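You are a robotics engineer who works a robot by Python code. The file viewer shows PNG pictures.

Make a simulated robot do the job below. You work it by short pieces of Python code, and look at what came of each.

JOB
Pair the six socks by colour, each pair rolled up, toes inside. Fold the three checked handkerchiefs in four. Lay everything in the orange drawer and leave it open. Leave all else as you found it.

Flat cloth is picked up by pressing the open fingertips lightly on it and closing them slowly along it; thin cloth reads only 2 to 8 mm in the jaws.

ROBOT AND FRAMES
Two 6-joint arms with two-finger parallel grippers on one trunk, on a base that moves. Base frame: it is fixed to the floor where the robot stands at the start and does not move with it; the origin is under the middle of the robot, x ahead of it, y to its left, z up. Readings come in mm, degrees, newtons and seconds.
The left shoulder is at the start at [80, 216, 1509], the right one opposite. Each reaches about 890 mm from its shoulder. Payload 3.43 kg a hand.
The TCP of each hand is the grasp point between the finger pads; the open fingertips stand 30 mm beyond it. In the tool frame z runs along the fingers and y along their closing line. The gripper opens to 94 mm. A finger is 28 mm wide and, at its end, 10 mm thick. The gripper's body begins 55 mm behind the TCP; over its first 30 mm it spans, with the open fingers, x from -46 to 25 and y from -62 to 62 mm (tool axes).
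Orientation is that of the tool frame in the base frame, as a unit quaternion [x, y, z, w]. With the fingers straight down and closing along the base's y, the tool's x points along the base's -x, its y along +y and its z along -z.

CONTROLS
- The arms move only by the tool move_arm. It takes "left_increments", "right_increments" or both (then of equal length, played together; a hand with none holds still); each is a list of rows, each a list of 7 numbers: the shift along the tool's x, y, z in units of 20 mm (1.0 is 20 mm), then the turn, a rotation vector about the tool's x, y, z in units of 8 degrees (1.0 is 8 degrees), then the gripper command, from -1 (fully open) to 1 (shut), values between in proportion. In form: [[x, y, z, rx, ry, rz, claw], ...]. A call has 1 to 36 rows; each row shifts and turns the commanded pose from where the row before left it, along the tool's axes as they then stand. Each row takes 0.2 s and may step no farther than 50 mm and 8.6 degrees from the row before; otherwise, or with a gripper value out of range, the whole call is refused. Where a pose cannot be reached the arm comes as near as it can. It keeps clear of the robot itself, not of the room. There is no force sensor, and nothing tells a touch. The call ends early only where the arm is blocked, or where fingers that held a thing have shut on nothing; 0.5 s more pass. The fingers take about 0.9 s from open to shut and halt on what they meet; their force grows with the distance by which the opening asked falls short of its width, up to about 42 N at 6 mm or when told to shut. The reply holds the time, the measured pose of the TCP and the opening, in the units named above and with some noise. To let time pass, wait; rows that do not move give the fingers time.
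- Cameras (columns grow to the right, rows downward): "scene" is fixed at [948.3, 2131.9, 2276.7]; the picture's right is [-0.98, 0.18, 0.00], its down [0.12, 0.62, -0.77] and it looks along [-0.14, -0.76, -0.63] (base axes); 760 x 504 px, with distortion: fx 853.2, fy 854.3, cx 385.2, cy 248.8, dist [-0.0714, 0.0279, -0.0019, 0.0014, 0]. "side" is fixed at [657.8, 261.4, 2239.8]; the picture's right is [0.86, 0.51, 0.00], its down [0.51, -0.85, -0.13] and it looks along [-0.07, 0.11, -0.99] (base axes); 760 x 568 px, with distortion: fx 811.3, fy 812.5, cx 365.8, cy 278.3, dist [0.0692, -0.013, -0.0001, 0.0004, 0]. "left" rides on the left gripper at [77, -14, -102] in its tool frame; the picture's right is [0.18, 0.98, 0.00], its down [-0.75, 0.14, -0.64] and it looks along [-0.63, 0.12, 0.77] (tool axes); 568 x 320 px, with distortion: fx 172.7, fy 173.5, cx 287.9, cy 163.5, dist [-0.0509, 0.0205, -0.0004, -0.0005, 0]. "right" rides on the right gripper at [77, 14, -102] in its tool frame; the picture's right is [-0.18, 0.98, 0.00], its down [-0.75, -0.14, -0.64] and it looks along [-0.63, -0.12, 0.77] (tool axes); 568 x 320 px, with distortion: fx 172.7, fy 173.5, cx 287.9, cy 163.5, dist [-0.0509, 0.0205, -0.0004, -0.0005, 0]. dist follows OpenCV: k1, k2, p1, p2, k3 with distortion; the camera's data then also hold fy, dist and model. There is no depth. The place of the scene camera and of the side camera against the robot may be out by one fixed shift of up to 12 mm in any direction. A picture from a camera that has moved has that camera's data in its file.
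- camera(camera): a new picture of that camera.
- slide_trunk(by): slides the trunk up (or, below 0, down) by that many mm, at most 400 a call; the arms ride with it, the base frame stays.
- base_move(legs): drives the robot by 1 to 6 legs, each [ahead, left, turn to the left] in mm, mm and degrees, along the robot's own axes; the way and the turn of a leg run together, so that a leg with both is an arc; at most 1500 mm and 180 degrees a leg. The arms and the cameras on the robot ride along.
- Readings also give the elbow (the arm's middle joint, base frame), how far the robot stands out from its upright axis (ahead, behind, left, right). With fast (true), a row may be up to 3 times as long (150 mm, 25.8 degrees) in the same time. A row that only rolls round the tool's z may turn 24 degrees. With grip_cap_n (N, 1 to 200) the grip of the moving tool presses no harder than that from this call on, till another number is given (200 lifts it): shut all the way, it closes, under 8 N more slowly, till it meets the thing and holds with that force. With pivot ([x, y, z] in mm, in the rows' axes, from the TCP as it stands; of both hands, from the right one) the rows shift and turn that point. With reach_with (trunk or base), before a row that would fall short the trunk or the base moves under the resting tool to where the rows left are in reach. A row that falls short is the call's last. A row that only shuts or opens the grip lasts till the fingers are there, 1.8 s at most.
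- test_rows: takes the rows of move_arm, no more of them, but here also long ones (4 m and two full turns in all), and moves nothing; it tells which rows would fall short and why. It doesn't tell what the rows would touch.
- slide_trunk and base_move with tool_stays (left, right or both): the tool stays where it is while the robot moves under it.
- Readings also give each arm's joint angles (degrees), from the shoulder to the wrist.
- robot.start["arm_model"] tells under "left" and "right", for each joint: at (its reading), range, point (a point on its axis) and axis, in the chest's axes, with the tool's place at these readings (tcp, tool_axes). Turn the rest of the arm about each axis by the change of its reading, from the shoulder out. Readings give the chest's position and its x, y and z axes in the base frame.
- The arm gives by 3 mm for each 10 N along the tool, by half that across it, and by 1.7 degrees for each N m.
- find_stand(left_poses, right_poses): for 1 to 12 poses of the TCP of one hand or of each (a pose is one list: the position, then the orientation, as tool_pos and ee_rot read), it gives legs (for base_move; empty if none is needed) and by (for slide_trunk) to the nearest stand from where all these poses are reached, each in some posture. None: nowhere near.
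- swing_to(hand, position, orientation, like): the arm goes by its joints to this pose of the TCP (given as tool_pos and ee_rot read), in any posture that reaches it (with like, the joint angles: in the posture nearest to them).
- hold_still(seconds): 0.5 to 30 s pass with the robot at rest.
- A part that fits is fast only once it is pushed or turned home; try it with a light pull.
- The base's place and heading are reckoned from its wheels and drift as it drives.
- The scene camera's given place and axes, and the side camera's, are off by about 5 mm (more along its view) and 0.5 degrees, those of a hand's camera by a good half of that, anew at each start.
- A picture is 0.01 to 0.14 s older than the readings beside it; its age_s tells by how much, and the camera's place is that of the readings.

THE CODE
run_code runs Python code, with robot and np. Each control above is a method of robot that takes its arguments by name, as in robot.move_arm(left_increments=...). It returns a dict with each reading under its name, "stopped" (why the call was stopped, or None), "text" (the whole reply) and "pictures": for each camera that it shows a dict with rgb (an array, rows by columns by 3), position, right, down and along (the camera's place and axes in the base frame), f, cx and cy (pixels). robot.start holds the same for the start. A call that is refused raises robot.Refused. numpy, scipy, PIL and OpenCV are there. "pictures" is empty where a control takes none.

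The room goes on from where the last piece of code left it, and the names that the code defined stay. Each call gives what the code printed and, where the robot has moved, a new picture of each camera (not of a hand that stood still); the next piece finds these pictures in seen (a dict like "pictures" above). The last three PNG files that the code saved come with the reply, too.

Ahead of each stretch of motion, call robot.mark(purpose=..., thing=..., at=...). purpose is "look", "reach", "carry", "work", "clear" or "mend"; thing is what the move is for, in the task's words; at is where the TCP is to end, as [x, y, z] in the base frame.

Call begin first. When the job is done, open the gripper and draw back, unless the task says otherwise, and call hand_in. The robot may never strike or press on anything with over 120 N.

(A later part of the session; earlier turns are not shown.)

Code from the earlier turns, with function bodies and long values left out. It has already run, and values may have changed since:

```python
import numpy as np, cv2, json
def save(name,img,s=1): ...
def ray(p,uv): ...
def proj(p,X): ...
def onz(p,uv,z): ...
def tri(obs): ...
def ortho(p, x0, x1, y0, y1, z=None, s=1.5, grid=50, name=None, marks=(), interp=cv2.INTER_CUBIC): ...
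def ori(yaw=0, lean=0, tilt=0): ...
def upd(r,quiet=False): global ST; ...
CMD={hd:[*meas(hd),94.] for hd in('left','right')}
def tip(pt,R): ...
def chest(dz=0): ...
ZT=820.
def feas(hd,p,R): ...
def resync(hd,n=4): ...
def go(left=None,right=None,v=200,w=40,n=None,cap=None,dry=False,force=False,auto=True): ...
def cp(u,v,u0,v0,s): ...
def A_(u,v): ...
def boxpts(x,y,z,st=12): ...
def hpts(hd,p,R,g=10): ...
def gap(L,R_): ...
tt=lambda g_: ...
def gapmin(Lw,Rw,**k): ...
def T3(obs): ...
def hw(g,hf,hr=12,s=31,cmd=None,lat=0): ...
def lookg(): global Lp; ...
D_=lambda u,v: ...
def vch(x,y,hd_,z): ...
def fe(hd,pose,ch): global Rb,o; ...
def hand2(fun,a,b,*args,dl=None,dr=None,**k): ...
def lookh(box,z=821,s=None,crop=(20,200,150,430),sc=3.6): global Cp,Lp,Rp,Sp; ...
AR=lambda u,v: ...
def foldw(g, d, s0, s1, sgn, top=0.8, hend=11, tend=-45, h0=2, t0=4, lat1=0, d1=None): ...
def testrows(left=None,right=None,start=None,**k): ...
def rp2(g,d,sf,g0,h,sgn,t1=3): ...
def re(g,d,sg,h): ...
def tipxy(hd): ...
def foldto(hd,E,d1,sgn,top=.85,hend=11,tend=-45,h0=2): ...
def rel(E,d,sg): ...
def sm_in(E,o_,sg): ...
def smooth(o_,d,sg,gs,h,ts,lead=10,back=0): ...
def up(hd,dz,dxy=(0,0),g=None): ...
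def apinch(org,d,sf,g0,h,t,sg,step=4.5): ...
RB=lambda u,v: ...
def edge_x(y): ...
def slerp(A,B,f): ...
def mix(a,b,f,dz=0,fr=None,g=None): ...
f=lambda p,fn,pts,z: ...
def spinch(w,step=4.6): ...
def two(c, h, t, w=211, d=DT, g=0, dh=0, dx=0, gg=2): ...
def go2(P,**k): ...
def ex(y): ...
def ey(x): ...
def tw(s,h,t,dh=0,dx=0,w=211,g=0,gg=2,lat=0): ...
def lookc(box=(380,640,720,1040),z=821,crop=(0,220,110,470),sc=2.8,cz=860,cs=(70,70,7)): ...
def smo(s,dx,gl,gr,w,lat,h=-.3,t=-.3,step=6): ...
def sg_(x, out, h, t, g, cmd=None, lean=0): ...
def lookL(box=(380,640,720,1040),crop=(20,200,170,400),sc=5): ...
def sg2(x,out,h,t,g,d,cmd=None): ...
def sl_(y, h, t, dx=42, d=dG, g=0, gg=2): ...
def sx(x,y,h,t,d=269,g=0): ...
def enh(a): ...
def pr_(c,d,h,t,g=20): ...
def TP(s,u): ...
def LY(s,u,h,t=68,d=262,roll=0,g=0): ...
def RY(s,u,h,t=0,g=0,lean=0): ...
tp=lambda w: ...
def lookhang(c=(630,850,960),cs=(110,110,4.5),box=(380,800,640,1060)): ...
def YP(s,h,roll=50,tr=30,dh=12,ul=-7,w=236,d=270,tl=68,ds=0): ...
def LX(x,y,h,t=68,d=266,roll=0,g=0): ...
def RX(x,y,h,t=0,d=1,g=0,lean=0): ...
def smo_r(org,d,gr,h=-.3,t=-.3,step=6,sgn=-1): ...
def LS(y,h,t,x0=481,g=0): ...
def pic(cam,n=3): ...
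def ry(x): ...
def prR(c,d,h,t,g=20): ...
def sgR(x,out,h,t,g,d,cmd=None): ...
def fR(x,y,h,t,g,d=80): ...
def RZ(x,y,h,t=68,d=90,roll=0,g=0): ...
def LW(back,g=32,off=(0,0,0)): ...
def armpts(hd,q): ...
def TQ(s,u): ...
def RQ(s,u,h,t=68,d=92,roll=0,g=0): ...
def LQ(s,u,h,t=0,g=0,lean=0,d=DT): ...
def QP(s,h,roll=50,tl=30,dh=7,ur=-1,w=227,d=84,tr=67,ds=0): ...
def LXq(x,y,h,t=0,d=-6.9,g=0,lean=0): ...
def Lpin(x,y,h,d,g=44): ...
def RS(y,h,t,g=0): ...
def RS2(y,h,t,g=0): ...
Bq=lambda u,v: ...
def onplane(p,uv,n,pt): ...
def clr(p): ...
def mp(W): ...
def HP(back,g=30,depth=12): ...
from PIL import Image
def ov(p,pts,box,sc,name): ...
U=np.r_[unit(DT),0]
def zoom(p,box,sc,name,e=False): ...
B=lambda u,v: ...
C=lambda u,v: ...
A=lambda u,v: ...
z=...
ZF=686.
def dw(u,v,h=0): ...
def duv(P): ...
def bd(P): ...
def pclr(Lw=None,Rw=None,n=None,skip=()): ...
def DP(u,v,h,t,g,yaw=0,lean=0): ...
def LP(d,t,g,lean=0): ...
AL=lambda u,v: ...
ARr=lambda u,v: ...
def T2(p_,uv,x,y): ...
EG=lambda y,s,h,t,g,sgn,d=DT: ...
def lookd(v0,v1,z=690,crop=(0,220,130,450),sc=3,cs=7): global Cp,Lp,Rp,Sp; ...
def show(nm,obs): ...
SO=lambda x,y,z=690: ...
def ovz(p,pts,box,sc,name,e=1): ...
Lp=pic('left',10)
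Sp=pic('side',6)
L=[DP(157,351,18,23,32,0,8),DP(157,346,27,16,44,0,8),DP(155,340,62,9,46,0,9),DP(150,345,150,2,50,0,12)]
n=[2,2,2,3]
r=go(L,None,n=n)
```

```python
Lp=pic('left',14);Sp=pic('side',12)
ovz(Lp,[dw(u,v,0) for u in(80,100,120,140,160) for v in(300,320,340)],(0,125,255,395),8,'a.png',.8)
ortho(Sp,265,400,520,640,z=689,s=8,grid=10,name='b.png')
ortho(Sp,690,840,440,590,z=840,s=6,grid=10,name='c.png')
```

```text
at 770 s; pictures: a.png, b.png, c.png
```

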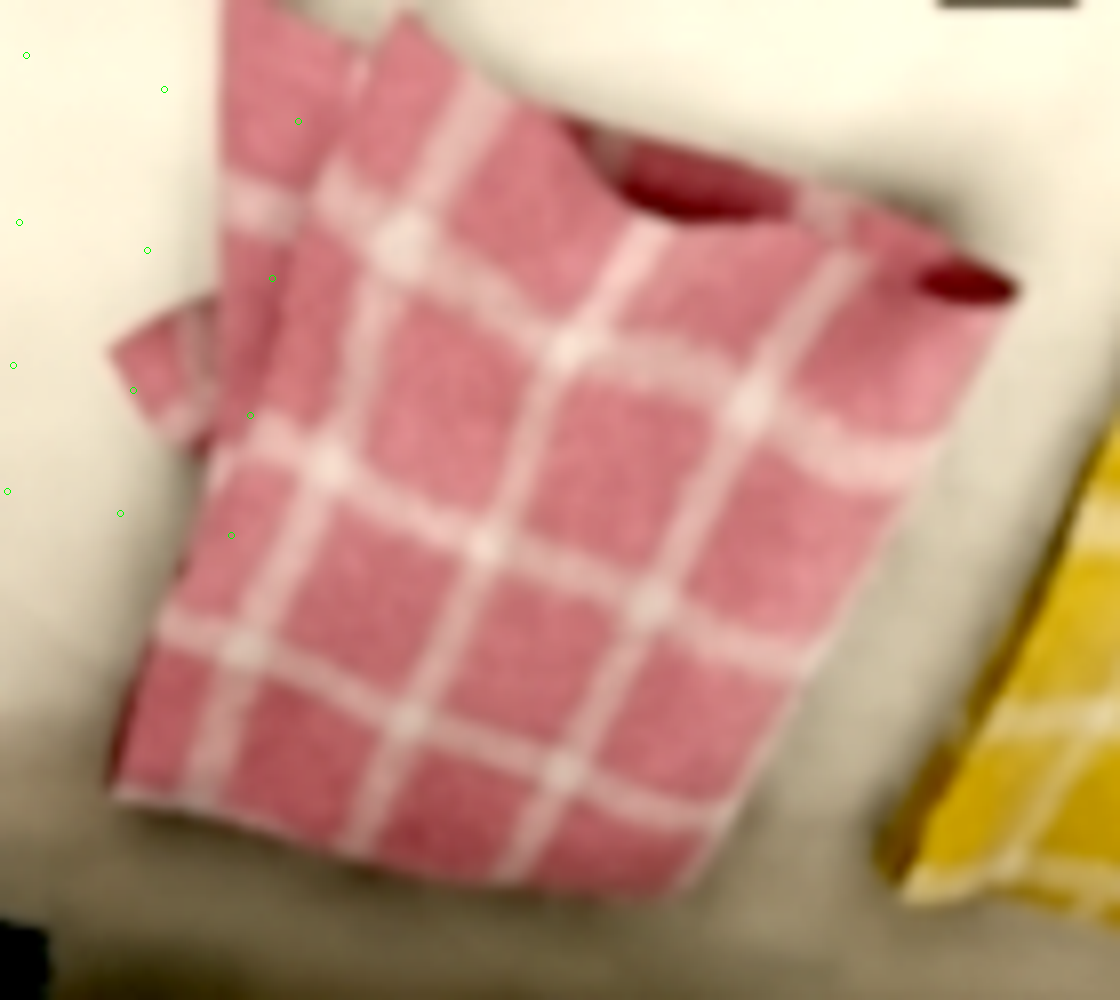

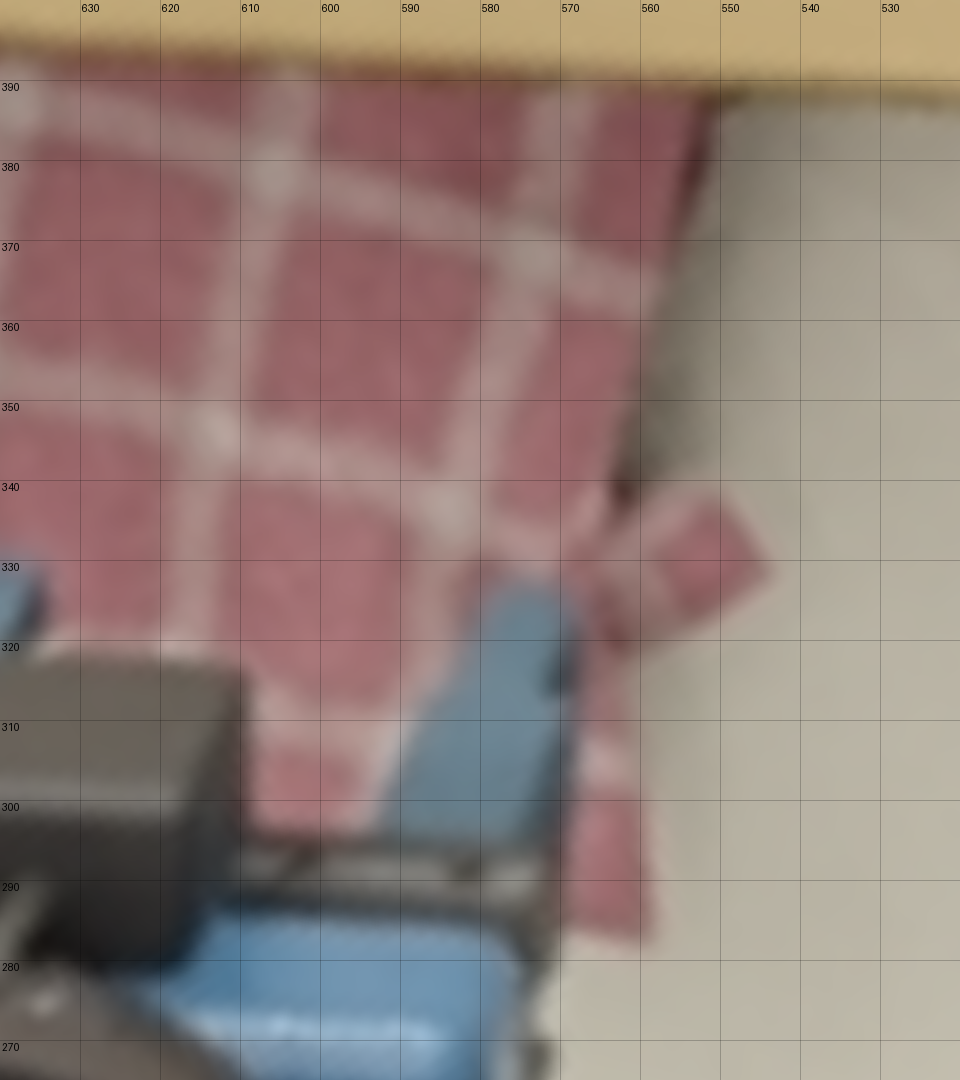

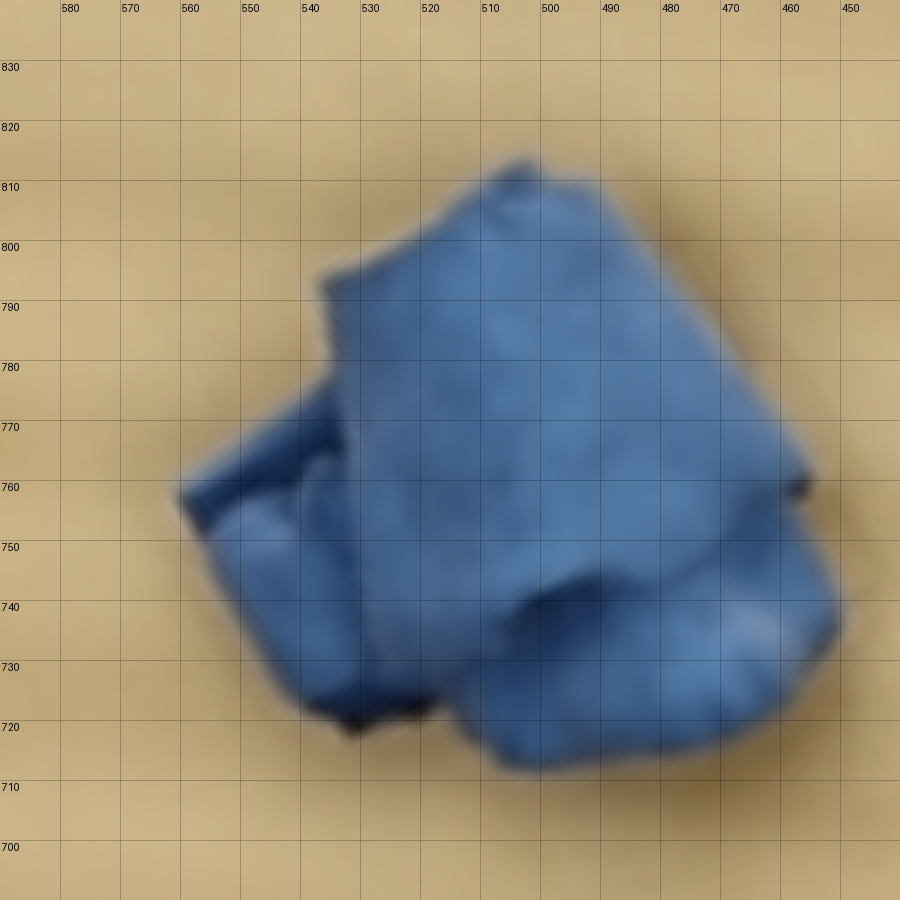

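```python
A=lambda u,v:cp(u,v,255,0,8)
show('lobe tip',[(Lp,A(108,350)),SO(328.8,543.3,689)]);show('2nd stripe',[(Lp,A(224,195)),SO(304.5,560.5,689)]);show('cross',[(Lp,A(328,467)),SO(335,584,689)]);show('cross',[(Lp,A(487,545)),SO(346,613,689)])
def TP(x,y,h,yaw,lean,g,t=0):R=ori(yaw,lean,t);return (tip([x,y,ZT+h],R),R,g)
tests=[('fix','left',DP(130,310,4,0,20)),('red','left',TP(758,736,5,0,12,80)),('redup','left',TP(700,720,80,0,15,80)),('green','right',TP(751,178,5,-10,12,80)),('blueR','right',TP(762,505,5,30,12,80)),('blueL','left',TP(762,505,5,30,12,80)),
('putL','left',DP(45,420,10,0,50)),('overL','left',DP(90,420,190,0,50,0,15)),('putR','right',DP(45,330,10,0,50)),('putR2','right',DP(75,245,10,0,50)),('overR','right',DP(90,300,190,0,50,0,15))]
for bx,dz in[(-55,0),(-55,-70),(-30,0),(-30,-40),(-30,-70)]:
    o,Rb=chest();o=o+U*(bx-o[0])+[0,0,dz];print(bx,dz)
    for nm,hd,w in tests:print('   ',nm,feas(hd,w[0],w[1]))
o,Rb=chest()
```

```text
lobe tip [133. 315.   5.] [0.7 0.7]
2nd stripe [109. 330.   8.] [0.7 0.7]
cross [139. 353.  17.] [0.2 0.2]
cross [148. 383.  13.] [0.1 0.1]
-55 0
    fix ([-34, 1, 91, 0, -92, 34], np.float64(0.0), 950)
    red ([1, 55, 30, 0, -72, 2], np.float64(36.3), 1134)
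    redup ([-1, 46, 57, -1, -89, 3], np.float64(0.2), 1089)
    green ([9, 56, 30, 0, -72, -2], np.float64(61.1), 1138)
    blueR ([-15, 56, 30, 3, -73, -18], np.float64(78.1), 1140)
    blueL ([-19, 57, 30, -8, -77, 52], np.float64(92.2), 1142)
    putL ([-23, -19, 111, 0, -92, 23], np.float64(0.0), 956)
    overL ([-25, -15, 140, -7, -111, 21], np.float64(0.2), 952)
    putR ([-49, -4, 98, 0, -94, 49], np.float64(0.0), 947)
    putR2 ([-33, -10, 103, 0, -94, 34], np.float64(0.1), 948)
    overR ([-47, -3, 129, -12, -115, 42], np.float64(0.3), 947)
-55 -70
    fix ([-34, 2, 103, 0, -105, 34], np.float64(0.0), 880)
    red ([1, 60, 30, 0, -78, 2], np.float64(15.7), 1095)
    redup ([-1, 50, 64, -1, -99, 3], np.float64(0.0), 1034)
    green ([9, 61, 30, 0, -78, -2], np.float64(41.1), 1098)
    blueR ([-15, 61, 30, 3, -78, -18], np.float64(57.9), 1098)
    blueL ([-19, 61, 31, -8, -81, 52], np.float64(69.4), 1097)
    putL ([-23, -18, 123, 0, -105, 23], np.float64(0.0), 886)
    overL ([-25, -6, 147, -8, -115, 19], np.float64(62.6), 877)
    putR ([-49, -4, 110, 0, -106, 49], np.float64(0.1), 877)
    putR2 ([-33, -9, 115, 0, -106, 34], np.float64(0.2), 878)
    overR ([-48, 5, 137, -15, -115, 38], np.float64(78.4), 883)
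-30 0
    fix ([-36, -2, 94, 0, -93, 36], np.float64(0.0), 948)
    red ([1, 54, 30, 0, -72, 2], np.float64(14.4), 1130)
    redup ([-1, 41, 67, -1, -93, 3], np.float64(0.0), 1064)
    green ([9, 55, 30, 0, -72, -2], np.float64(39.3), 1134)
    blueR ([-16, 56, 30, 3, -73, -17], np.float64(56.8), 1137)
    blueL ([-20, 55, 31, -9, -76, 53], np.float64(69.5), 1136)
    putL ([-26, -22, 113, 0, -91, 25], np.float64(0.0), 962)
    overL ([-28, -19, 143, -7, -110, 24], np.float64(0.0), 957)
    putR ([-52, -7, 100, 0, -94, 53], np.float64(0.1), 947)
    putR2 ([-36, -13, 106, 0, -93, 37], np.float64(0.2), 950)
    overR ([-51, -6, 131, -13, -115, 45], np.float64(4.1), 947)
-30 -40
    fix ([-36, -2, 102, 0, -100, 36], np.float64(0.0), 908)
    red ([1, 65, 14, 0, -67, 2], np.float64(0.8), 1151)
    redup ([-1, 43, 71, -1, -99, 3], np.float64(0.1), 1033)
    green ([9, 58, 30, 0, -75, -2], np.float64(26.8), 1112)
    blueR ([-16, 57, 32, 3, -71, -17], np.float64(37.5), 1104)
    blueL ([-20, 58, 31, -9, -80, 53], np.float64(57.5), 1112)
    putL ([-26, -23, 121, 0, -98, 25], np.float64(0.0), 923)
    overL ([-28, -15, 147, -8, -115, 22], np.float64(21.1), 911)
    putR ([-52, -7, 108, 0, -101, 53], np.float64(0.1), 907)
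    putR2 ([-36, -13, 113, 0, -100, 37], np.float64(0.2), 910)
    overR ([-51, -1, 136, -14, -115, 43], np.float64(47.7), 908)
-30 -70
    fix ([-36, -2, 107, 0, -105, 36], np.float64(0.0), 878)
    red ([1, 60, 30, 0, -78, 2], np.float64(0.0), 1092)
    redup ([-1, 45, 73, -1, -103, 3], np.float64(0.0), 1012)
    green ([9, 61, 30, 0, -78, -2], np.float64(18.8), 1095)
    blueR ([-16, 61, 30, 3, -78, -17], np.float64(36.7), 1097)
    blueL ([-20, 60, 31, -9, -82, 53], np.float64(49.6), 1095)
    putL ([-26, -22, 126, 0, -104, 25], np.float64(0.0), 892)
    overL ([-28, -10, 147, -9, -115, 21], np.float64(53.6), 878)
    putR ([-52, -6, 112, 0, -106, 53], np.float64(0.2), 877)
    putR2 ([-36, -12, 118, 0, -106, 37], np.float64(0.0), 879)
    overR ([-52, 3, 140, -16, -115, 40], np.float64(86.0), 881)
at 770 s; pictures: none, as the robot has not moved
```

```python
Sp=pic('side',10);Cp=pic('scene',10)
zoom(Sp,(0,230,0,300),4,'a.png',.8);zoom(Cp,(0,460,570,760),2.8,'c.png',.8)
ortho(Sp,690,830,670,810,z=845,s=4,grid=20,name='t1.png');ortho(Sp,685,825,110,250,z=845,s=4,grid=20,name='t2.png')
i1,i2=[np.array(Image.open(f).convert('RGB')) for f in('t1.png','t2.png')]
u,v=proj(Cp,np.array([758,736,840.])).astype(int);c1=np.array(Image.fromarray(Cp['rgb'][v-28:v+28,u-28:u+28].astype(np.uint8)).resize((560,560),Image.LANCZOS))
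u,v=proj(Cp,np.array([751,178,840.])).astype(int);c2=np.array(Image.fromarray(Cp['rgb'][v-28:v+28,u-28:u+28].astype(np.uint8)).resize((560,560),Image.LANCZOS))
save('b.png',np.vstack([np.hstack([i1,i2]),np.hstack([c1,c2])]));save('a.png',np.array(Image.open('a.png')));save('c.png',np.array(Image.open('c.png')))
```

```text
at 770 s; pictures: b.png, a.png, c.png
```

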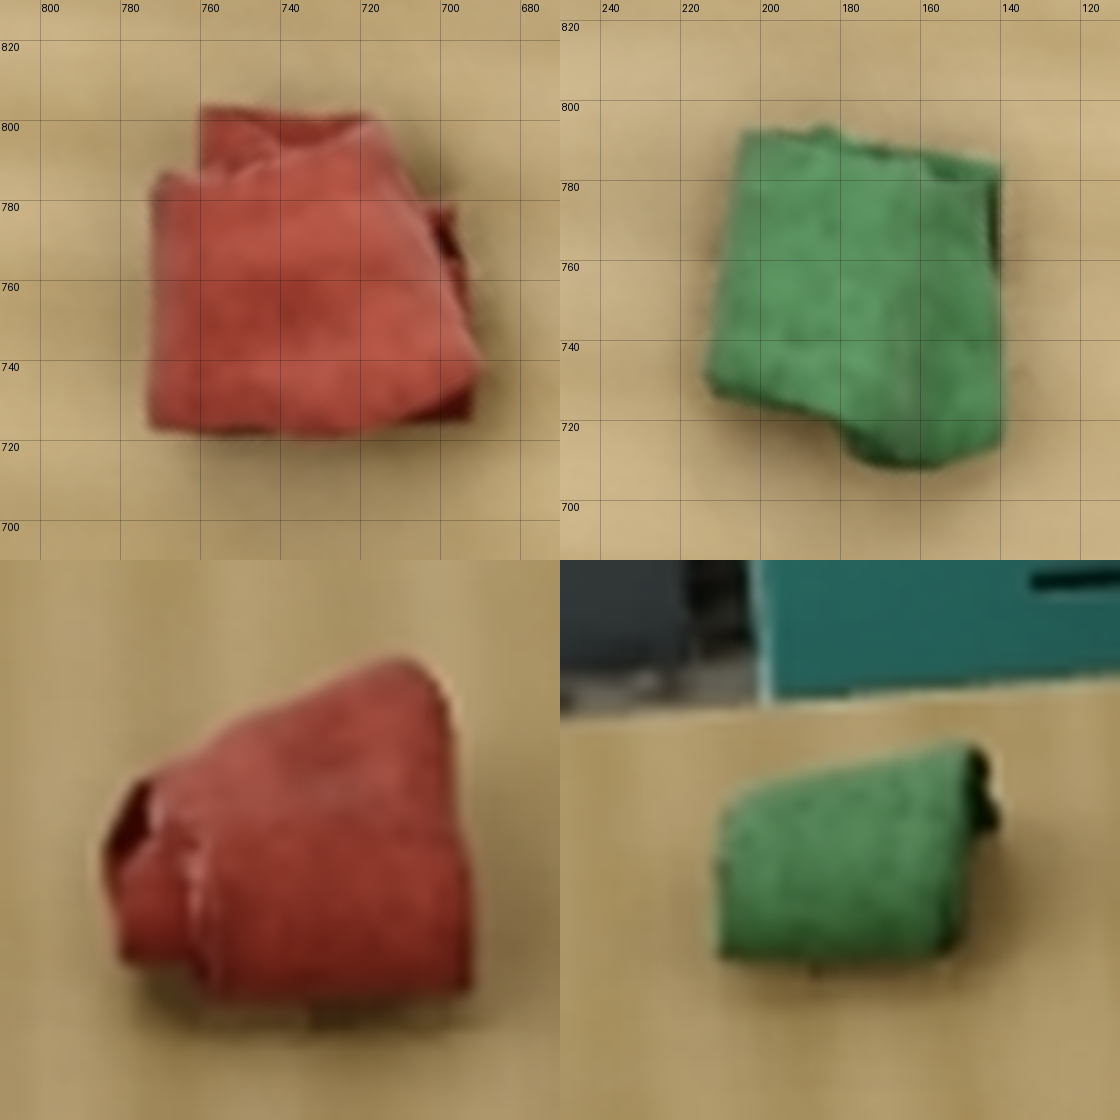

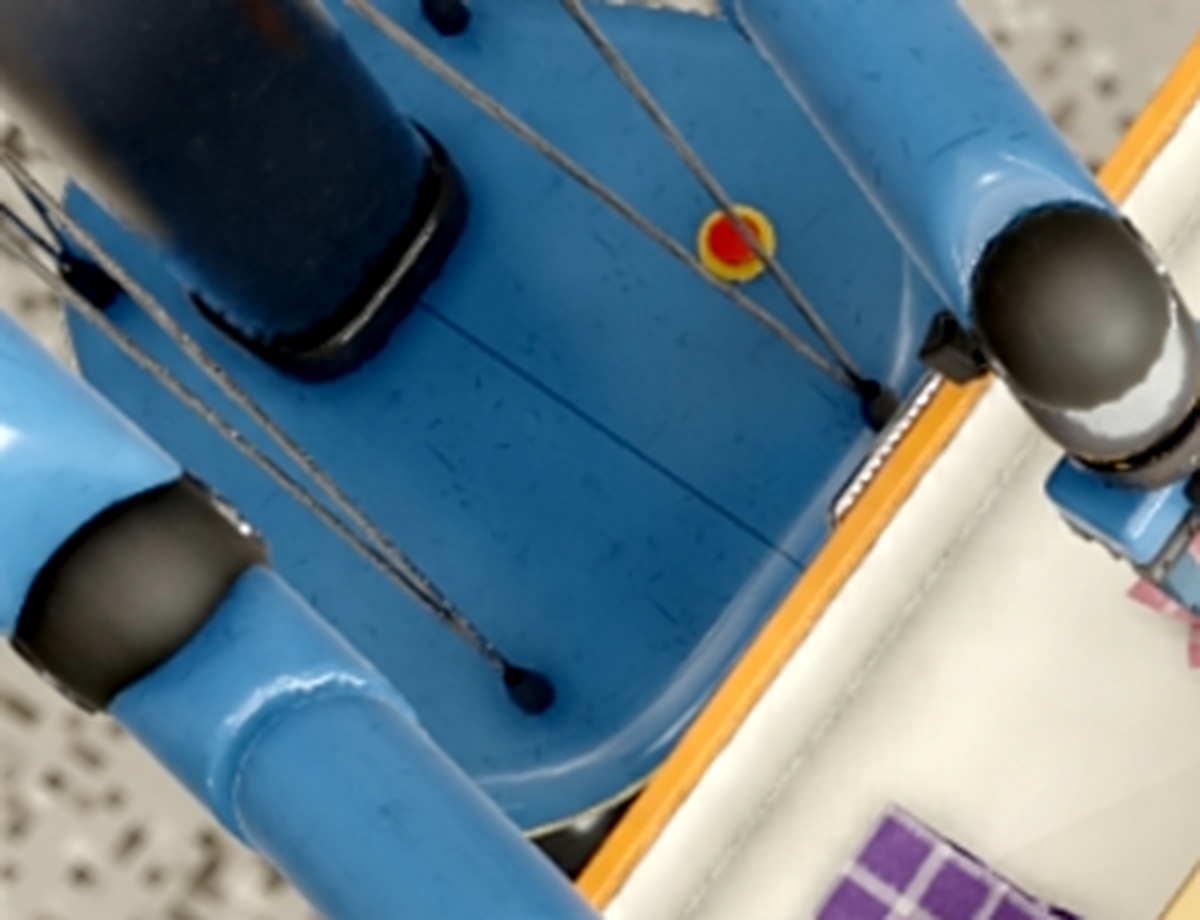

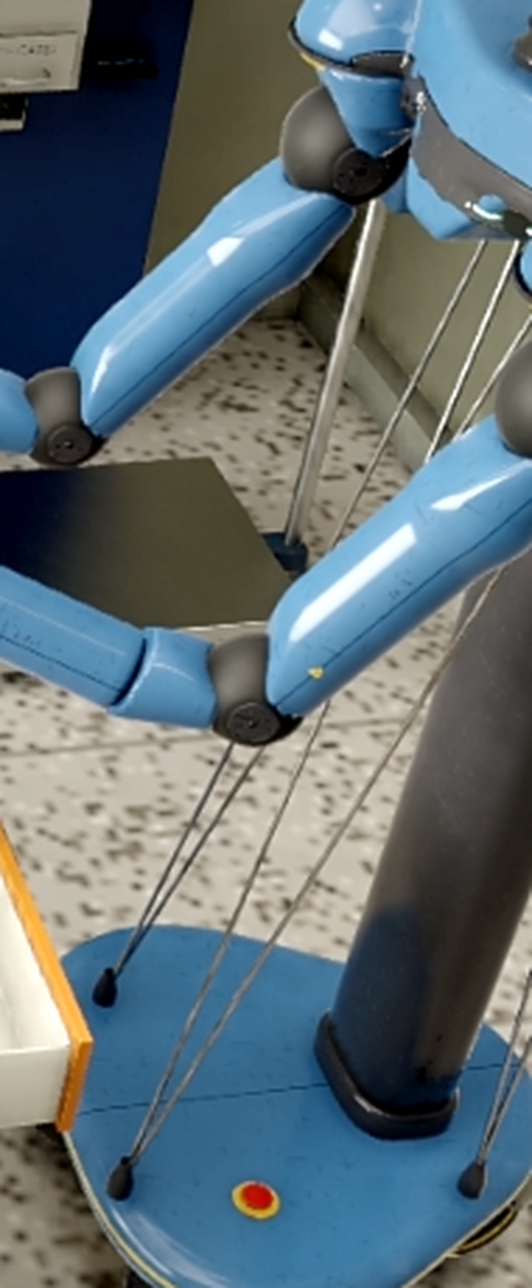

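```python
B=lambda u,v:cp(u,v,0,0,4);C=lambda u,v:cp(u,v,570,0,2.8)
o,Rb=chest()
loc=lambda X:(Rb.T@(X-np.r_[o[:2],0])).round()
aL,e=tri([(Sp,B(858,382)),(Cp,C(130,1160))]);print(loc(aL),e)
aR,e=tri([(Sp,B(505,668)),(Cp,C(114,972))]);print(loc(aR),e)
def wire(a,s,c):
    n1=np.cross(a-Sp['position'],ray(Sp,B(*s)));n2=np.cross(a-Cp['position'],ray(Cp,C(*c)));d=np.cross(n1,n2);d/=d[2]
    return [loc(a+d*(z-a[2])).tolist() for z in(670,790,900,1200)]
for s in[(570,2),(355,2)]:
    for c in[(325,705),(500,570)]:print('L',s,c,wire(aL,s,c))
for s in[(5,155),(2,238)]:
    for c in[(232,745),(262,750)]:print('R',s,c,wire(aR,s,c))
print('column foot',loc(onz(Sp,B(420,300),260)),loc(onz(Cp,C(322,1085),260)))
```

```text
[213. 113. 313.] [np.float64(1.2), np.float64(1.2)]
[ 138. -154.  313.] [np.float64(0.2), np.float64(0.2)]
L (570, 2) (325, 705) [[165.0, 105.0, 670.0], [149.0, 102.0, 790.0], [135.0, 99.0, 900.0], [95.0, 92.0, 1200.0]]
L (570, 2) (500, 570) [[123.0, 119.0, 670.0], [93.0, 121.0, 790.0], [65.0, 123.0, 900.0], [-10.0, 128.0, 1200.0]]
L (355, 2) (325, 705) [[130.0, 57.0, 670.0], [102.0, 38.0, 790.0], [76.0, 21.0, 900.0], [7.0, -27.0, 1200.0]]
L (355, 2) (500, 570) [[68.0, 60.0, 670.0], [19.0, 43.0, 790.0], [-25.0, 27.0, 900.0], [-147.0, -18.0, 1200.0]]
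R (5, 155) (232, 745) [[78.0, -131.0, 670.0], [58.0, -124.0, 790.0], [39.0, -117.0, 900.0], [-12.0, -98.0, 1200.0]]
R (5, 155) (262, 750) [[44.0, -124.0, 670.0], [13.0, -115.0, 790.0], [-16.0, -106.0, 900.0], [-95.0, -81.0, 1200.0]]
R (2, 238) (232, 745) [[65.0, -148.0, 670.0], [40.0, -147.0, 790.0], [17.0, -145.0, 900.0], [-45.0, -140.0, 1200.0]]
R (2, 238) (262, 750) [[26.0, -144.0, 670.0], [-11.0, -141.0, 790.0], [-46.0, -138.0, 900.0], [-140.0, -129.0, 1200.0]]
column foot [-65.  12. 260.] [-60.   1. 260.]
at 770 s; pictures: none, as the robot has not moved
```

```python
for bx,dz in[(-28,0),(-28,-30)]:
    o,Rb=chest();o=o+U*(bx-o[0])+[0,0,dz];print(bx,dz)
    for nm,hd,a in[('red','left',(762,733,5,0)),('green','right',(757,176,5,-8)),('blueR','right',(765,502,5,25))]:
        print('  ',nm,[(l,)+feas(hd,*TP(*a,l,80)[:2])[:2] for l in(18,24,30)])
    for nm,hd,w in[('back','left',DP(178,255,6,0,60,0,20)),('backup','left',DP(150,300,150,0,60,0,20)),('frontL','right',DP(55,350,8,0,60,0,10)),('frontR','right',DP(75,245,8,0,60,0,18)),('frontLup','right',DP(70,340,130,0,60,0,18))]:
        print('  ',nm,feas(hd,w[0],w[1]),{k:round(v) for k,v in bd(hpts(hd,*w)).items() if v<60})
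o,Rb=chest()
```

```text
-28 0
   red [(18, [1, 56, 23, -1, -62, 2], np.float64(0.1)), (24, [1, 47, 41, -1, -64, 2], np.float64(0.1)), (30, [1, 41, 50, -1, -61, 3], np.float64(0.0))]
   green [(18, [9, 54, 30, 1, -65, -4], np.float64(24.7)), (24, [10, 67, 2, 2, -43, -6], np.float64(9.0)), (30, [10, 51, 30, 3, -51, -6], np.float64(0.0))]
   blueR [(18, [-15, 54, 30, 4, -66, -13], np.float64(38.2)), (24, [-15, 53, 30, 5, -59, -14], np.float64(21.8)), (30, [-14, 67, 2, 11, -36, -20], np.float64(7.8))]
   back ([-47, 0, 90, -15, -77, 48], np.float64(0.0), 949) {'front': 34, 'top': 29, 'apron': 44, 'floor': 1}
   backup ([-45, -6, 122, -14, -102, 40], np.float64(0.0), 947) {'top': 60}
   frontL ([-59, -7, 100, -9, -88, 60], np.float64(0.2), 947) {'front': 12, 'floor': 6, 'handle': 52}
   frontR ([-48, -21, 110, -14, -77, 50], np.float64(0.0), 960) {'front': 2, 'floor': 4, 'handle': 50}
   frontLup ([-61, -8, 121, -16, -104, 56], np.float64(0.0), 947) {}
-28 -30
   red [(18, [1, 53, 36, -1, -71, 2], np.float64(0.2)), (24, [1, 46, 48, -1, -70, 2], np.float64(0.0)), (30, [1, 41, 56, -1, -66, 2], np.float64(0.0))]
   green [(18, [9, 56, 30, 1, -68, -4], np.float64(14.7)), (24, [10, 58, 24, 2, -58, -5], np.float64(0.1)), (30, [10, 49, 40, 3, -59, -5], np.float64(0.1))]
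   blueR [(18, [-15, 57, 30, 4, -68, -13], np.float64(28.3)), (24, [-15, 56, 30, 6, -62, -14], np.float64(11.3)), (30, [-14, 56, 26, 8, -53, -17], np.float64(0.1))]
   back ([-47, 0, 96, -14, -82, 47], np.float64(0.0), 919) {'front': 34, 'top': 29, 'apron': 44, 'floor': 1}
   backup ([-45, -4, 126, -15, -107, 38], np.float64(0.0), 917) {'top': 60}
   frontL ([-59, -7, 105, -9, -93, 59], np.float64(0.3), 917) {'front': 12, 'floor': 6, 'handle': 52}
   frontR ([-48, -22, 116, -14, -82, 49], np.float64(0.0), 931) {'front': 2, 'floor': 4, 'handle': 50}
   frontLup ([-61, -6, 125, -17, -110, 55], np.float64(0.0), 917) {}
at 770 s; pictures: none, as the robot has not moved
```

```python
o,Rb=chest();d=Rb.T@(U*(-30-o[0])/U[0]);print(d)
robot.mark(purpose='reach',thing='sock rolls on the table',at=(CMD['right'][0]+U*206+[0,0,-40]).round().tolist())
r=robot.base_move(legs=[[float(d[0]),float(d[1]),0]],tool_stays='left');upd(r);print(r['stopped']);print([l for l in r['text'].split('\n') if 'heading' in l or 'stands' in l or 'chest p' in l])
r=robot.slide_trunk(by=-40);upd(r);print(r['stopped'])
gl,gr=CMD['left'][2],CMD['right'][2];resync('left');resync('right');CMD['left'][2]=gl;CMD['right'][2]=gr;o,Rb=chest();print(o,duv(tp(CMD['left'])),tp(CMD['right']))
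lookd(200,650,crop=(0,200,170,450),sc=3.4)
```

```text
[206.4  -2.    0.1]
t 774.3 stopped: None
  left [340.6, 573.7, 866.4] open 48.8 q [-35.4, -4.5, 0.0, 123.2, -9.1, -109.5, 31.4]
  right [621.2, 206.6, 942.5] open 80.1 q [8.8, 29.8, 0.0, 87.8, -0.3, -92.8, 0.2]
None
['robot x, y, heading: [-34.9, 546.0, -2.5]', 'stands out: [700.0, 360.0, 340.0, 360.0]', 'chest position: [-32.6, 545.4, 1311.2]']
t 775.4 stopped: None
  left [340.2, 573.6, 827.2] open 48.8 q [-35.4, -4.4, 0.0, 123.2, -9.1, -109.6, 31.4]
  right [620.6, 206.5, 903.7] open 80.1 q [8.8, 29.8, 0.0, 87.8, -0.3, -92.9, 0.1]
None
[ -33.9  545.5 1271.3] [[148.3 345.4 111.5]] [633.2 205.1 875.5]
at 775 s; pictures: scene, right, left, side, a.png, b.png, c.png
```

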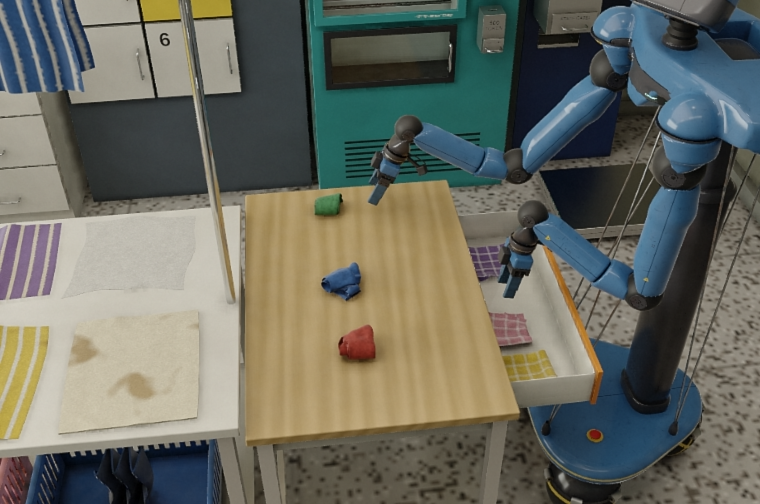

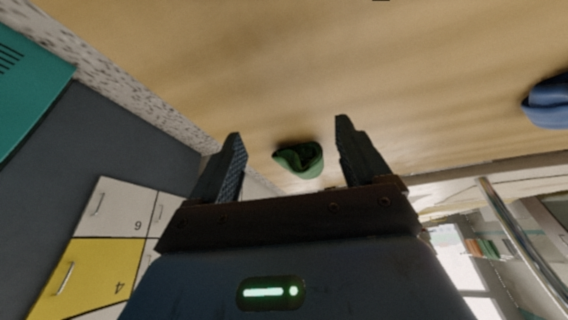

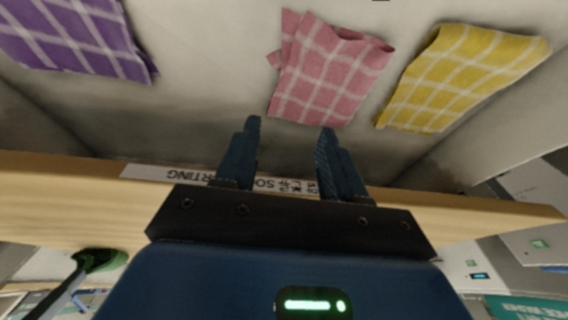

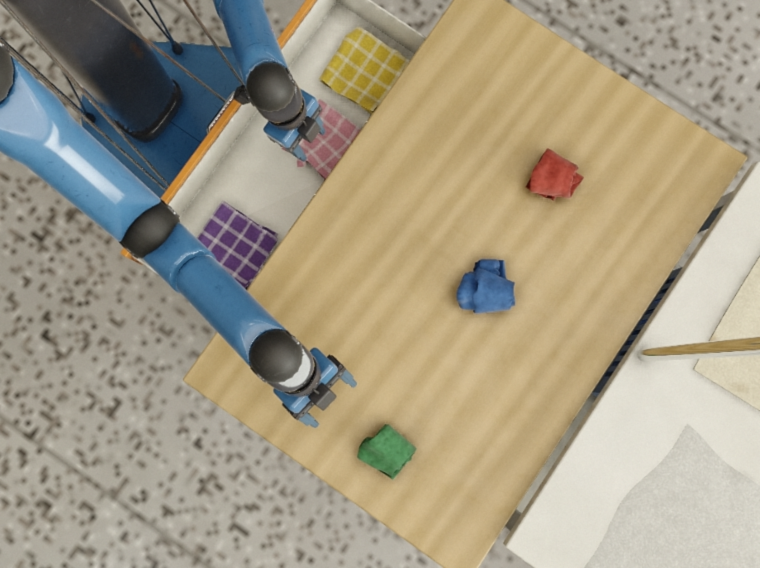

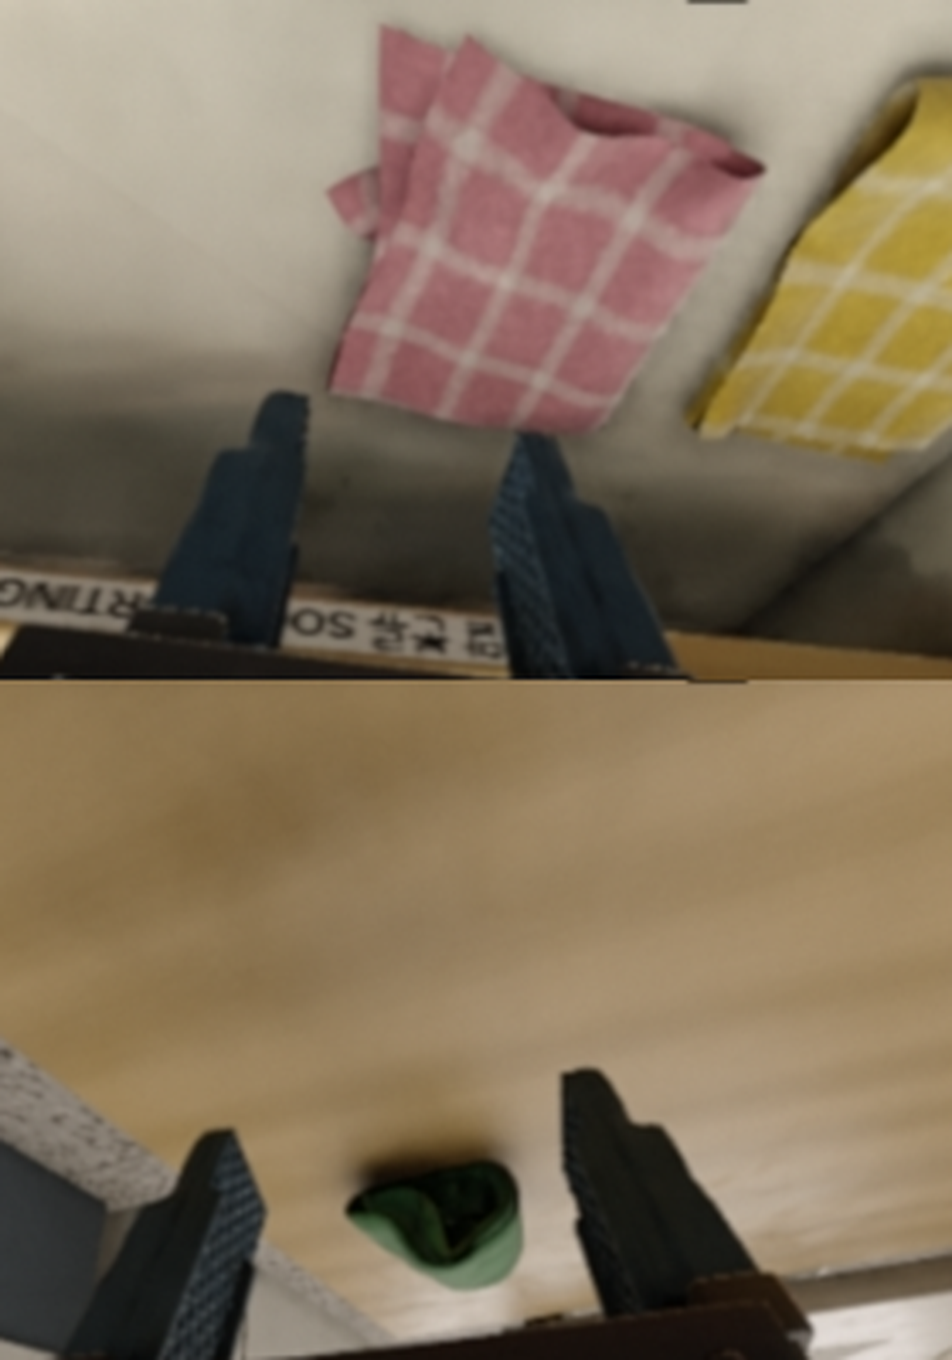

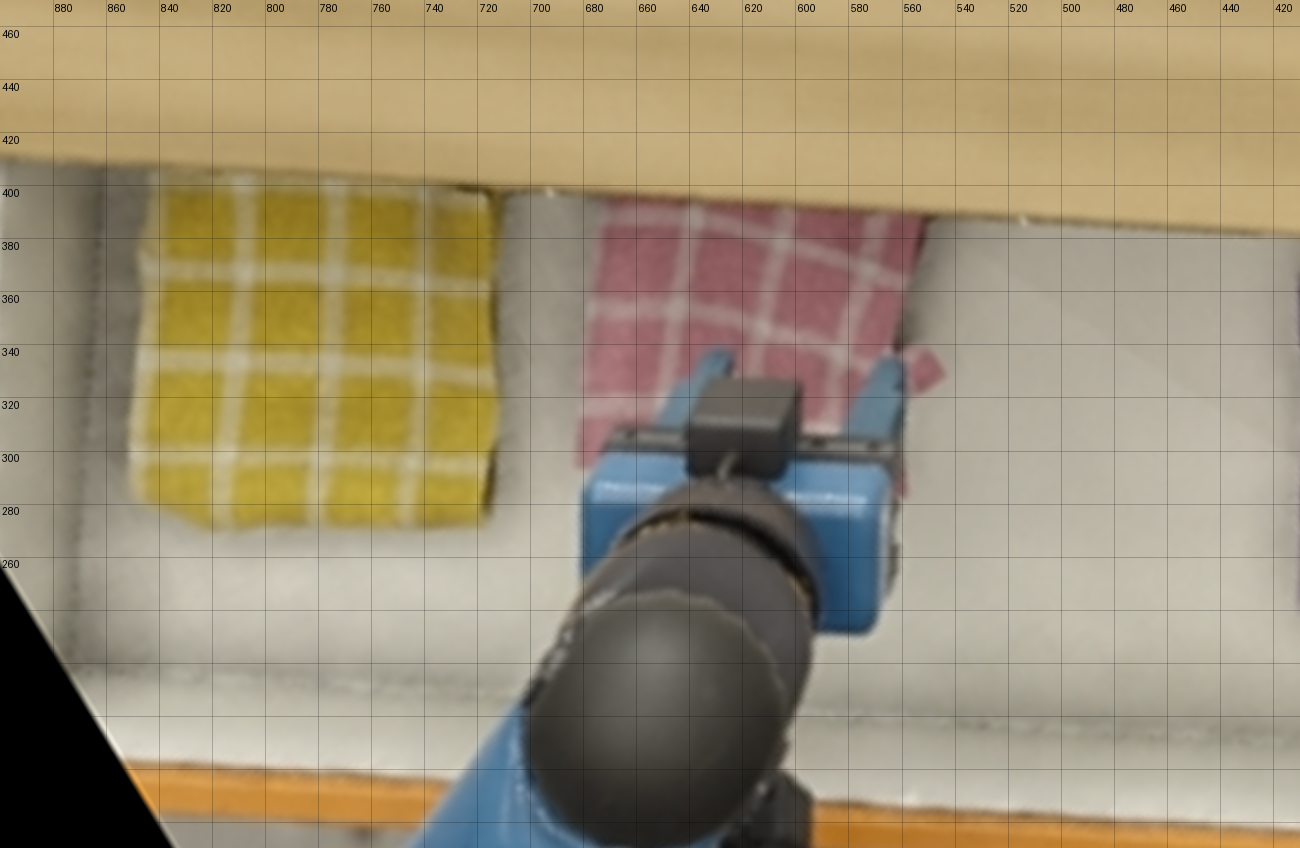

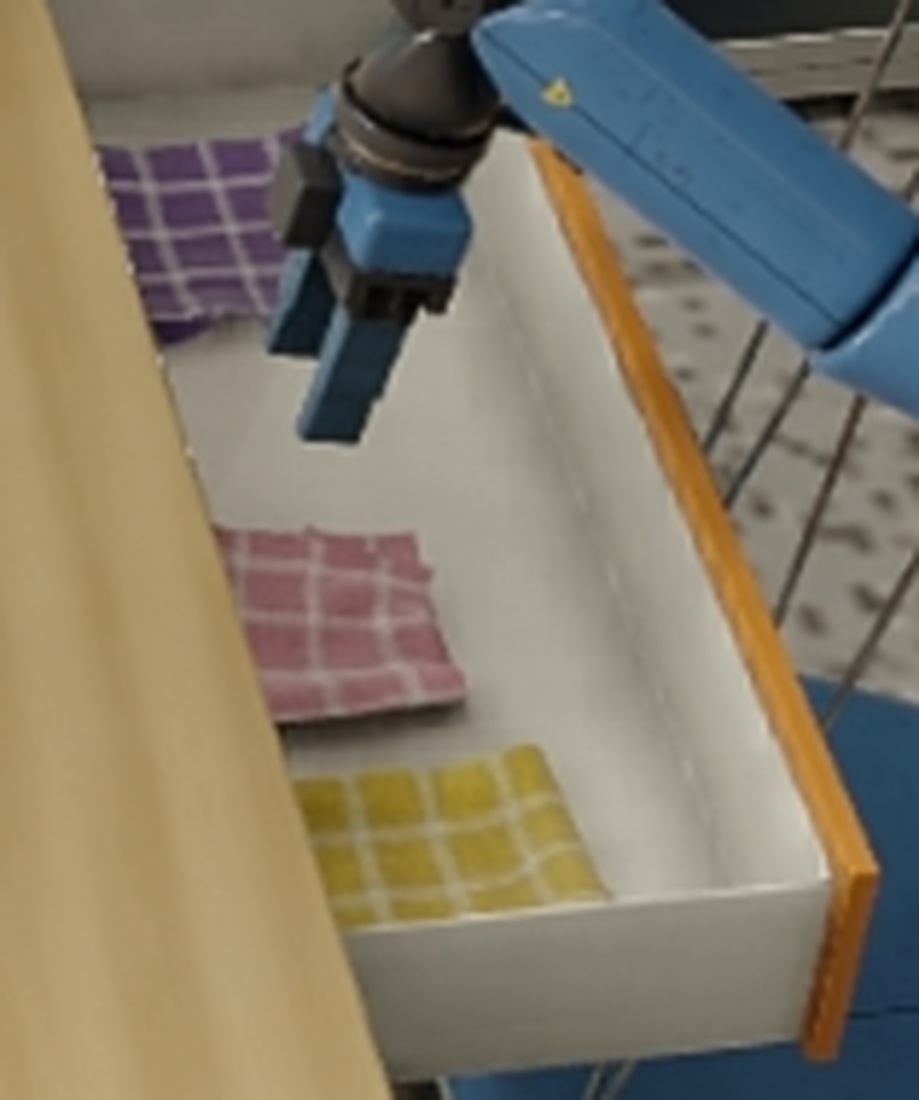

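```python
lt=duv(onz(Lp,A_(327,191),ZF+4))[0];print('lobe tip by hand cam',lt.round(1),'2nd corner',duv(onz(Lp,A_(381,25),ZF+4)).round(1))
du,dv=lt[0]-133,lt[1]-315;print(du,dv)
FX=lambda u,h,v=300.5:DP(u+du,v+dv,h,-2.5,30,0,-2)
L=[DP(132+du,312+dv,55,-2,32,0,2),FX(122,12)]
pclr(L,None,[3,3]);testrows(L+[FX(122,3),FX(90,3)],None,n=[3,3,2,3])
robot.mark(purpose='mend',thing='stray corner of the pink handkerchief',at=FX(122,4)[0].round().tolist())
r=go(L,None,n=[3,3],auto=False)
Lp=pic('left',10);Sp=pic('side',6)
ovz(Lp,[dw(u+du,v+dv,2) for u in(80,100,120,140) for v in(300,320,340)],(20,170,240,400),7,'a.png',.8)
```

```text
lobe tip by hand cam [131.1 316.5   4. ] 2nd corner [[ 85.2 327.6   4. ]]
-1.8500271327142457 1.5399021974682228
left {'front': (37, 5), 'rwall': (244, 5), 'lwall': (250, 0), 'top': (46, 2), 'apron': (66, 3), 'floor': (10, 5), 'handle': (102, 5)}
11 every row is in reach
left rows 6 err 0.1@5 qmin [ -36.   -4.  103.   -6. -110.   32.] qmax [ -35.   -2.  120.    3. -101.   36.] dq 5.0 elbowz 908
  left t 777.2 [316.1 533.6 727.9] dev [-0.9  0.7 -0.1] rot 0.2 open 28.8 q [ -36.   -2.  103.    3. -101.   36.] chest z 1271.3
at 777 s; pictures: scene, left, side, a.png
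```

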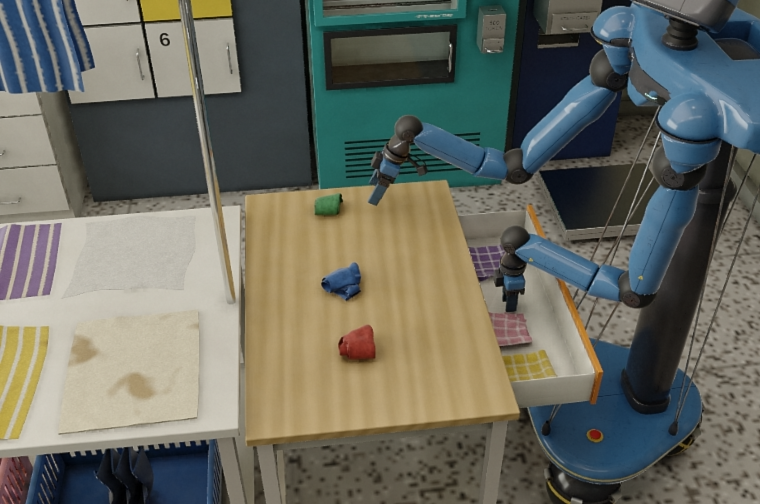

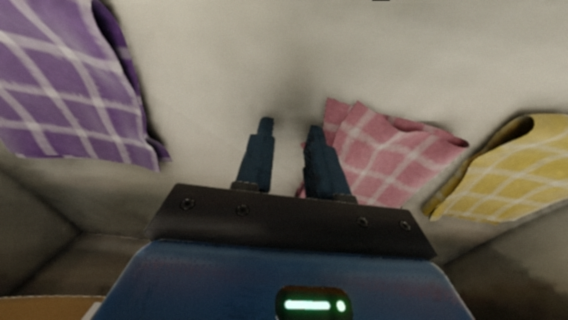

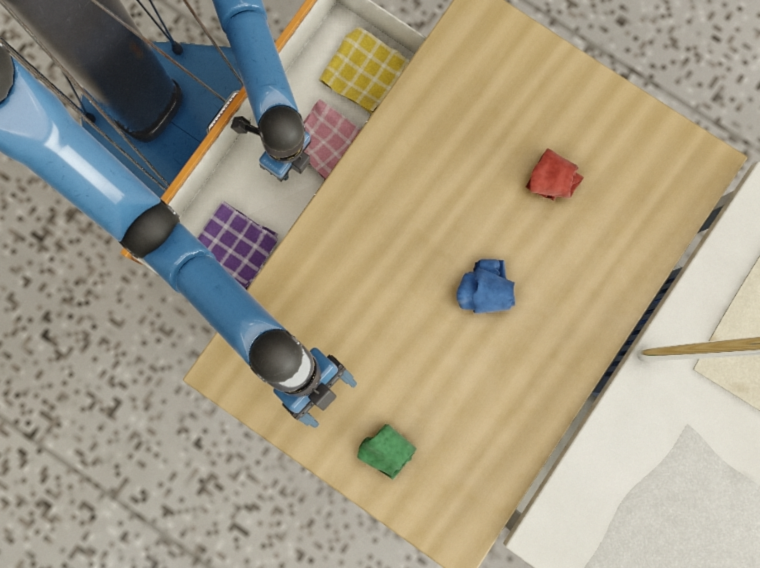

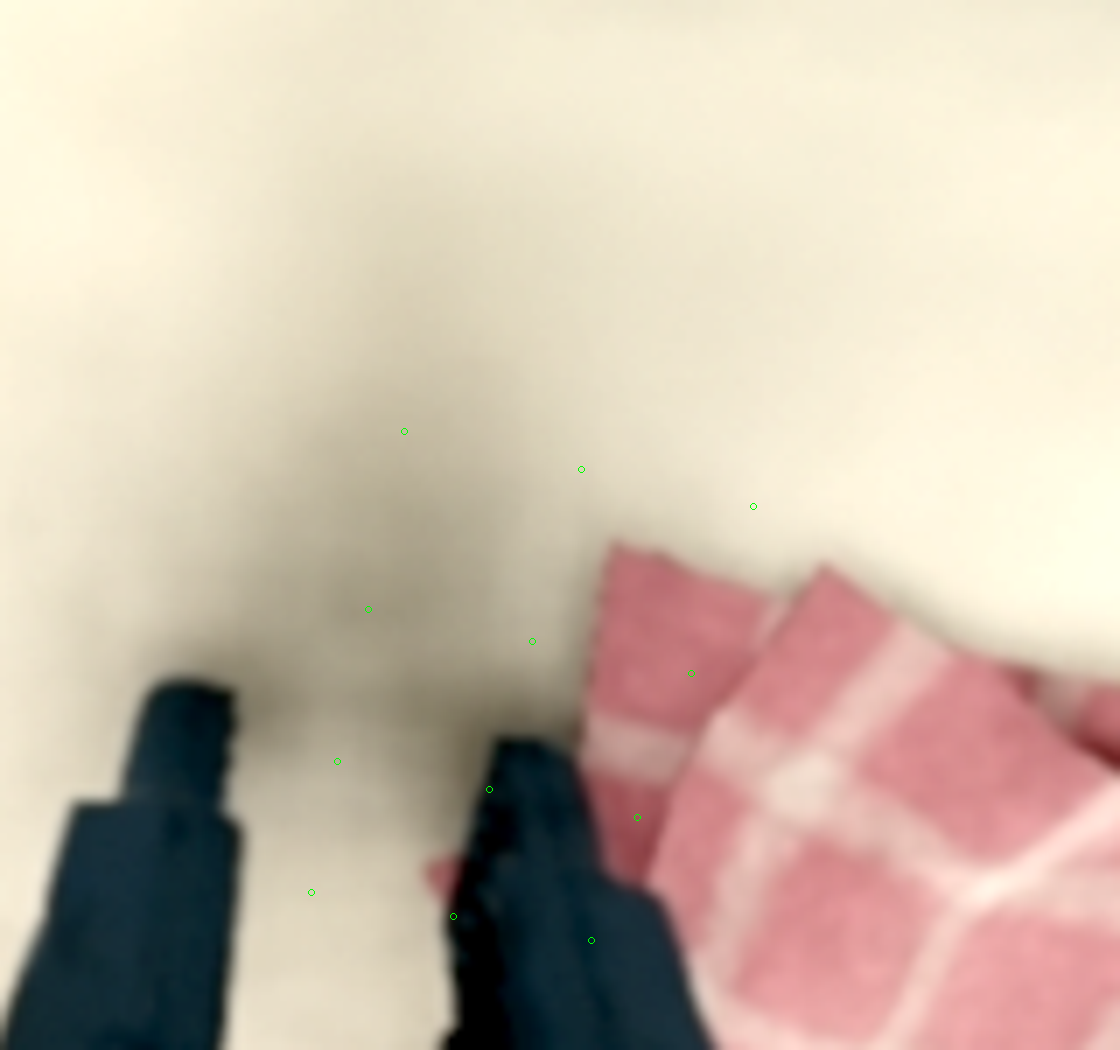

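```python
r=go(left=[FX(123,2.5,301.5)],n=[2],auto=False)
z=[robot.camera(camera='left')['left_tool_pos'][2] for _ in range(6)];print(np.mean(z)-CMD['left'][0][2],np.std(z))
Lp=pic('left',10)
ovz(Lp,[dw(u+du,v+dv,2) for u in(80,100,120,140) for v in(300,320,340)],(60,190,240,380),8,'a.png',.8)
```

```text
left rows 2 err 0.1@0 qmin [ -36.   -2.  101.    3. -100.   36.] qmax [ -36.   -2.  102.    3. -100.   36.] dq 1.0 elbowz 908
  left t 777.9 [317.6 534.3 719.2] dev [-0.4  0.5  0.7] rot 0.3 open 28.8 q [ -36.   -2.  102.    3. -100.   36.] chest z 1271.3
Traceback (most recent call last):
  File "code336", line 2, in <module>
    z=[robot.camera(camera='left')['left_tool_pos'][2] for _ in range(6)];print(np.mean(z)-CMD['left'][0][2],np.std(z))
       ~~~~~~~~~~~~~~~~~~~~~~~~~~~^^^^^^^^^^^^^^^^^
KeyError: 'left_tool_pos'
at 778 s; pictures: scene, left, side
```

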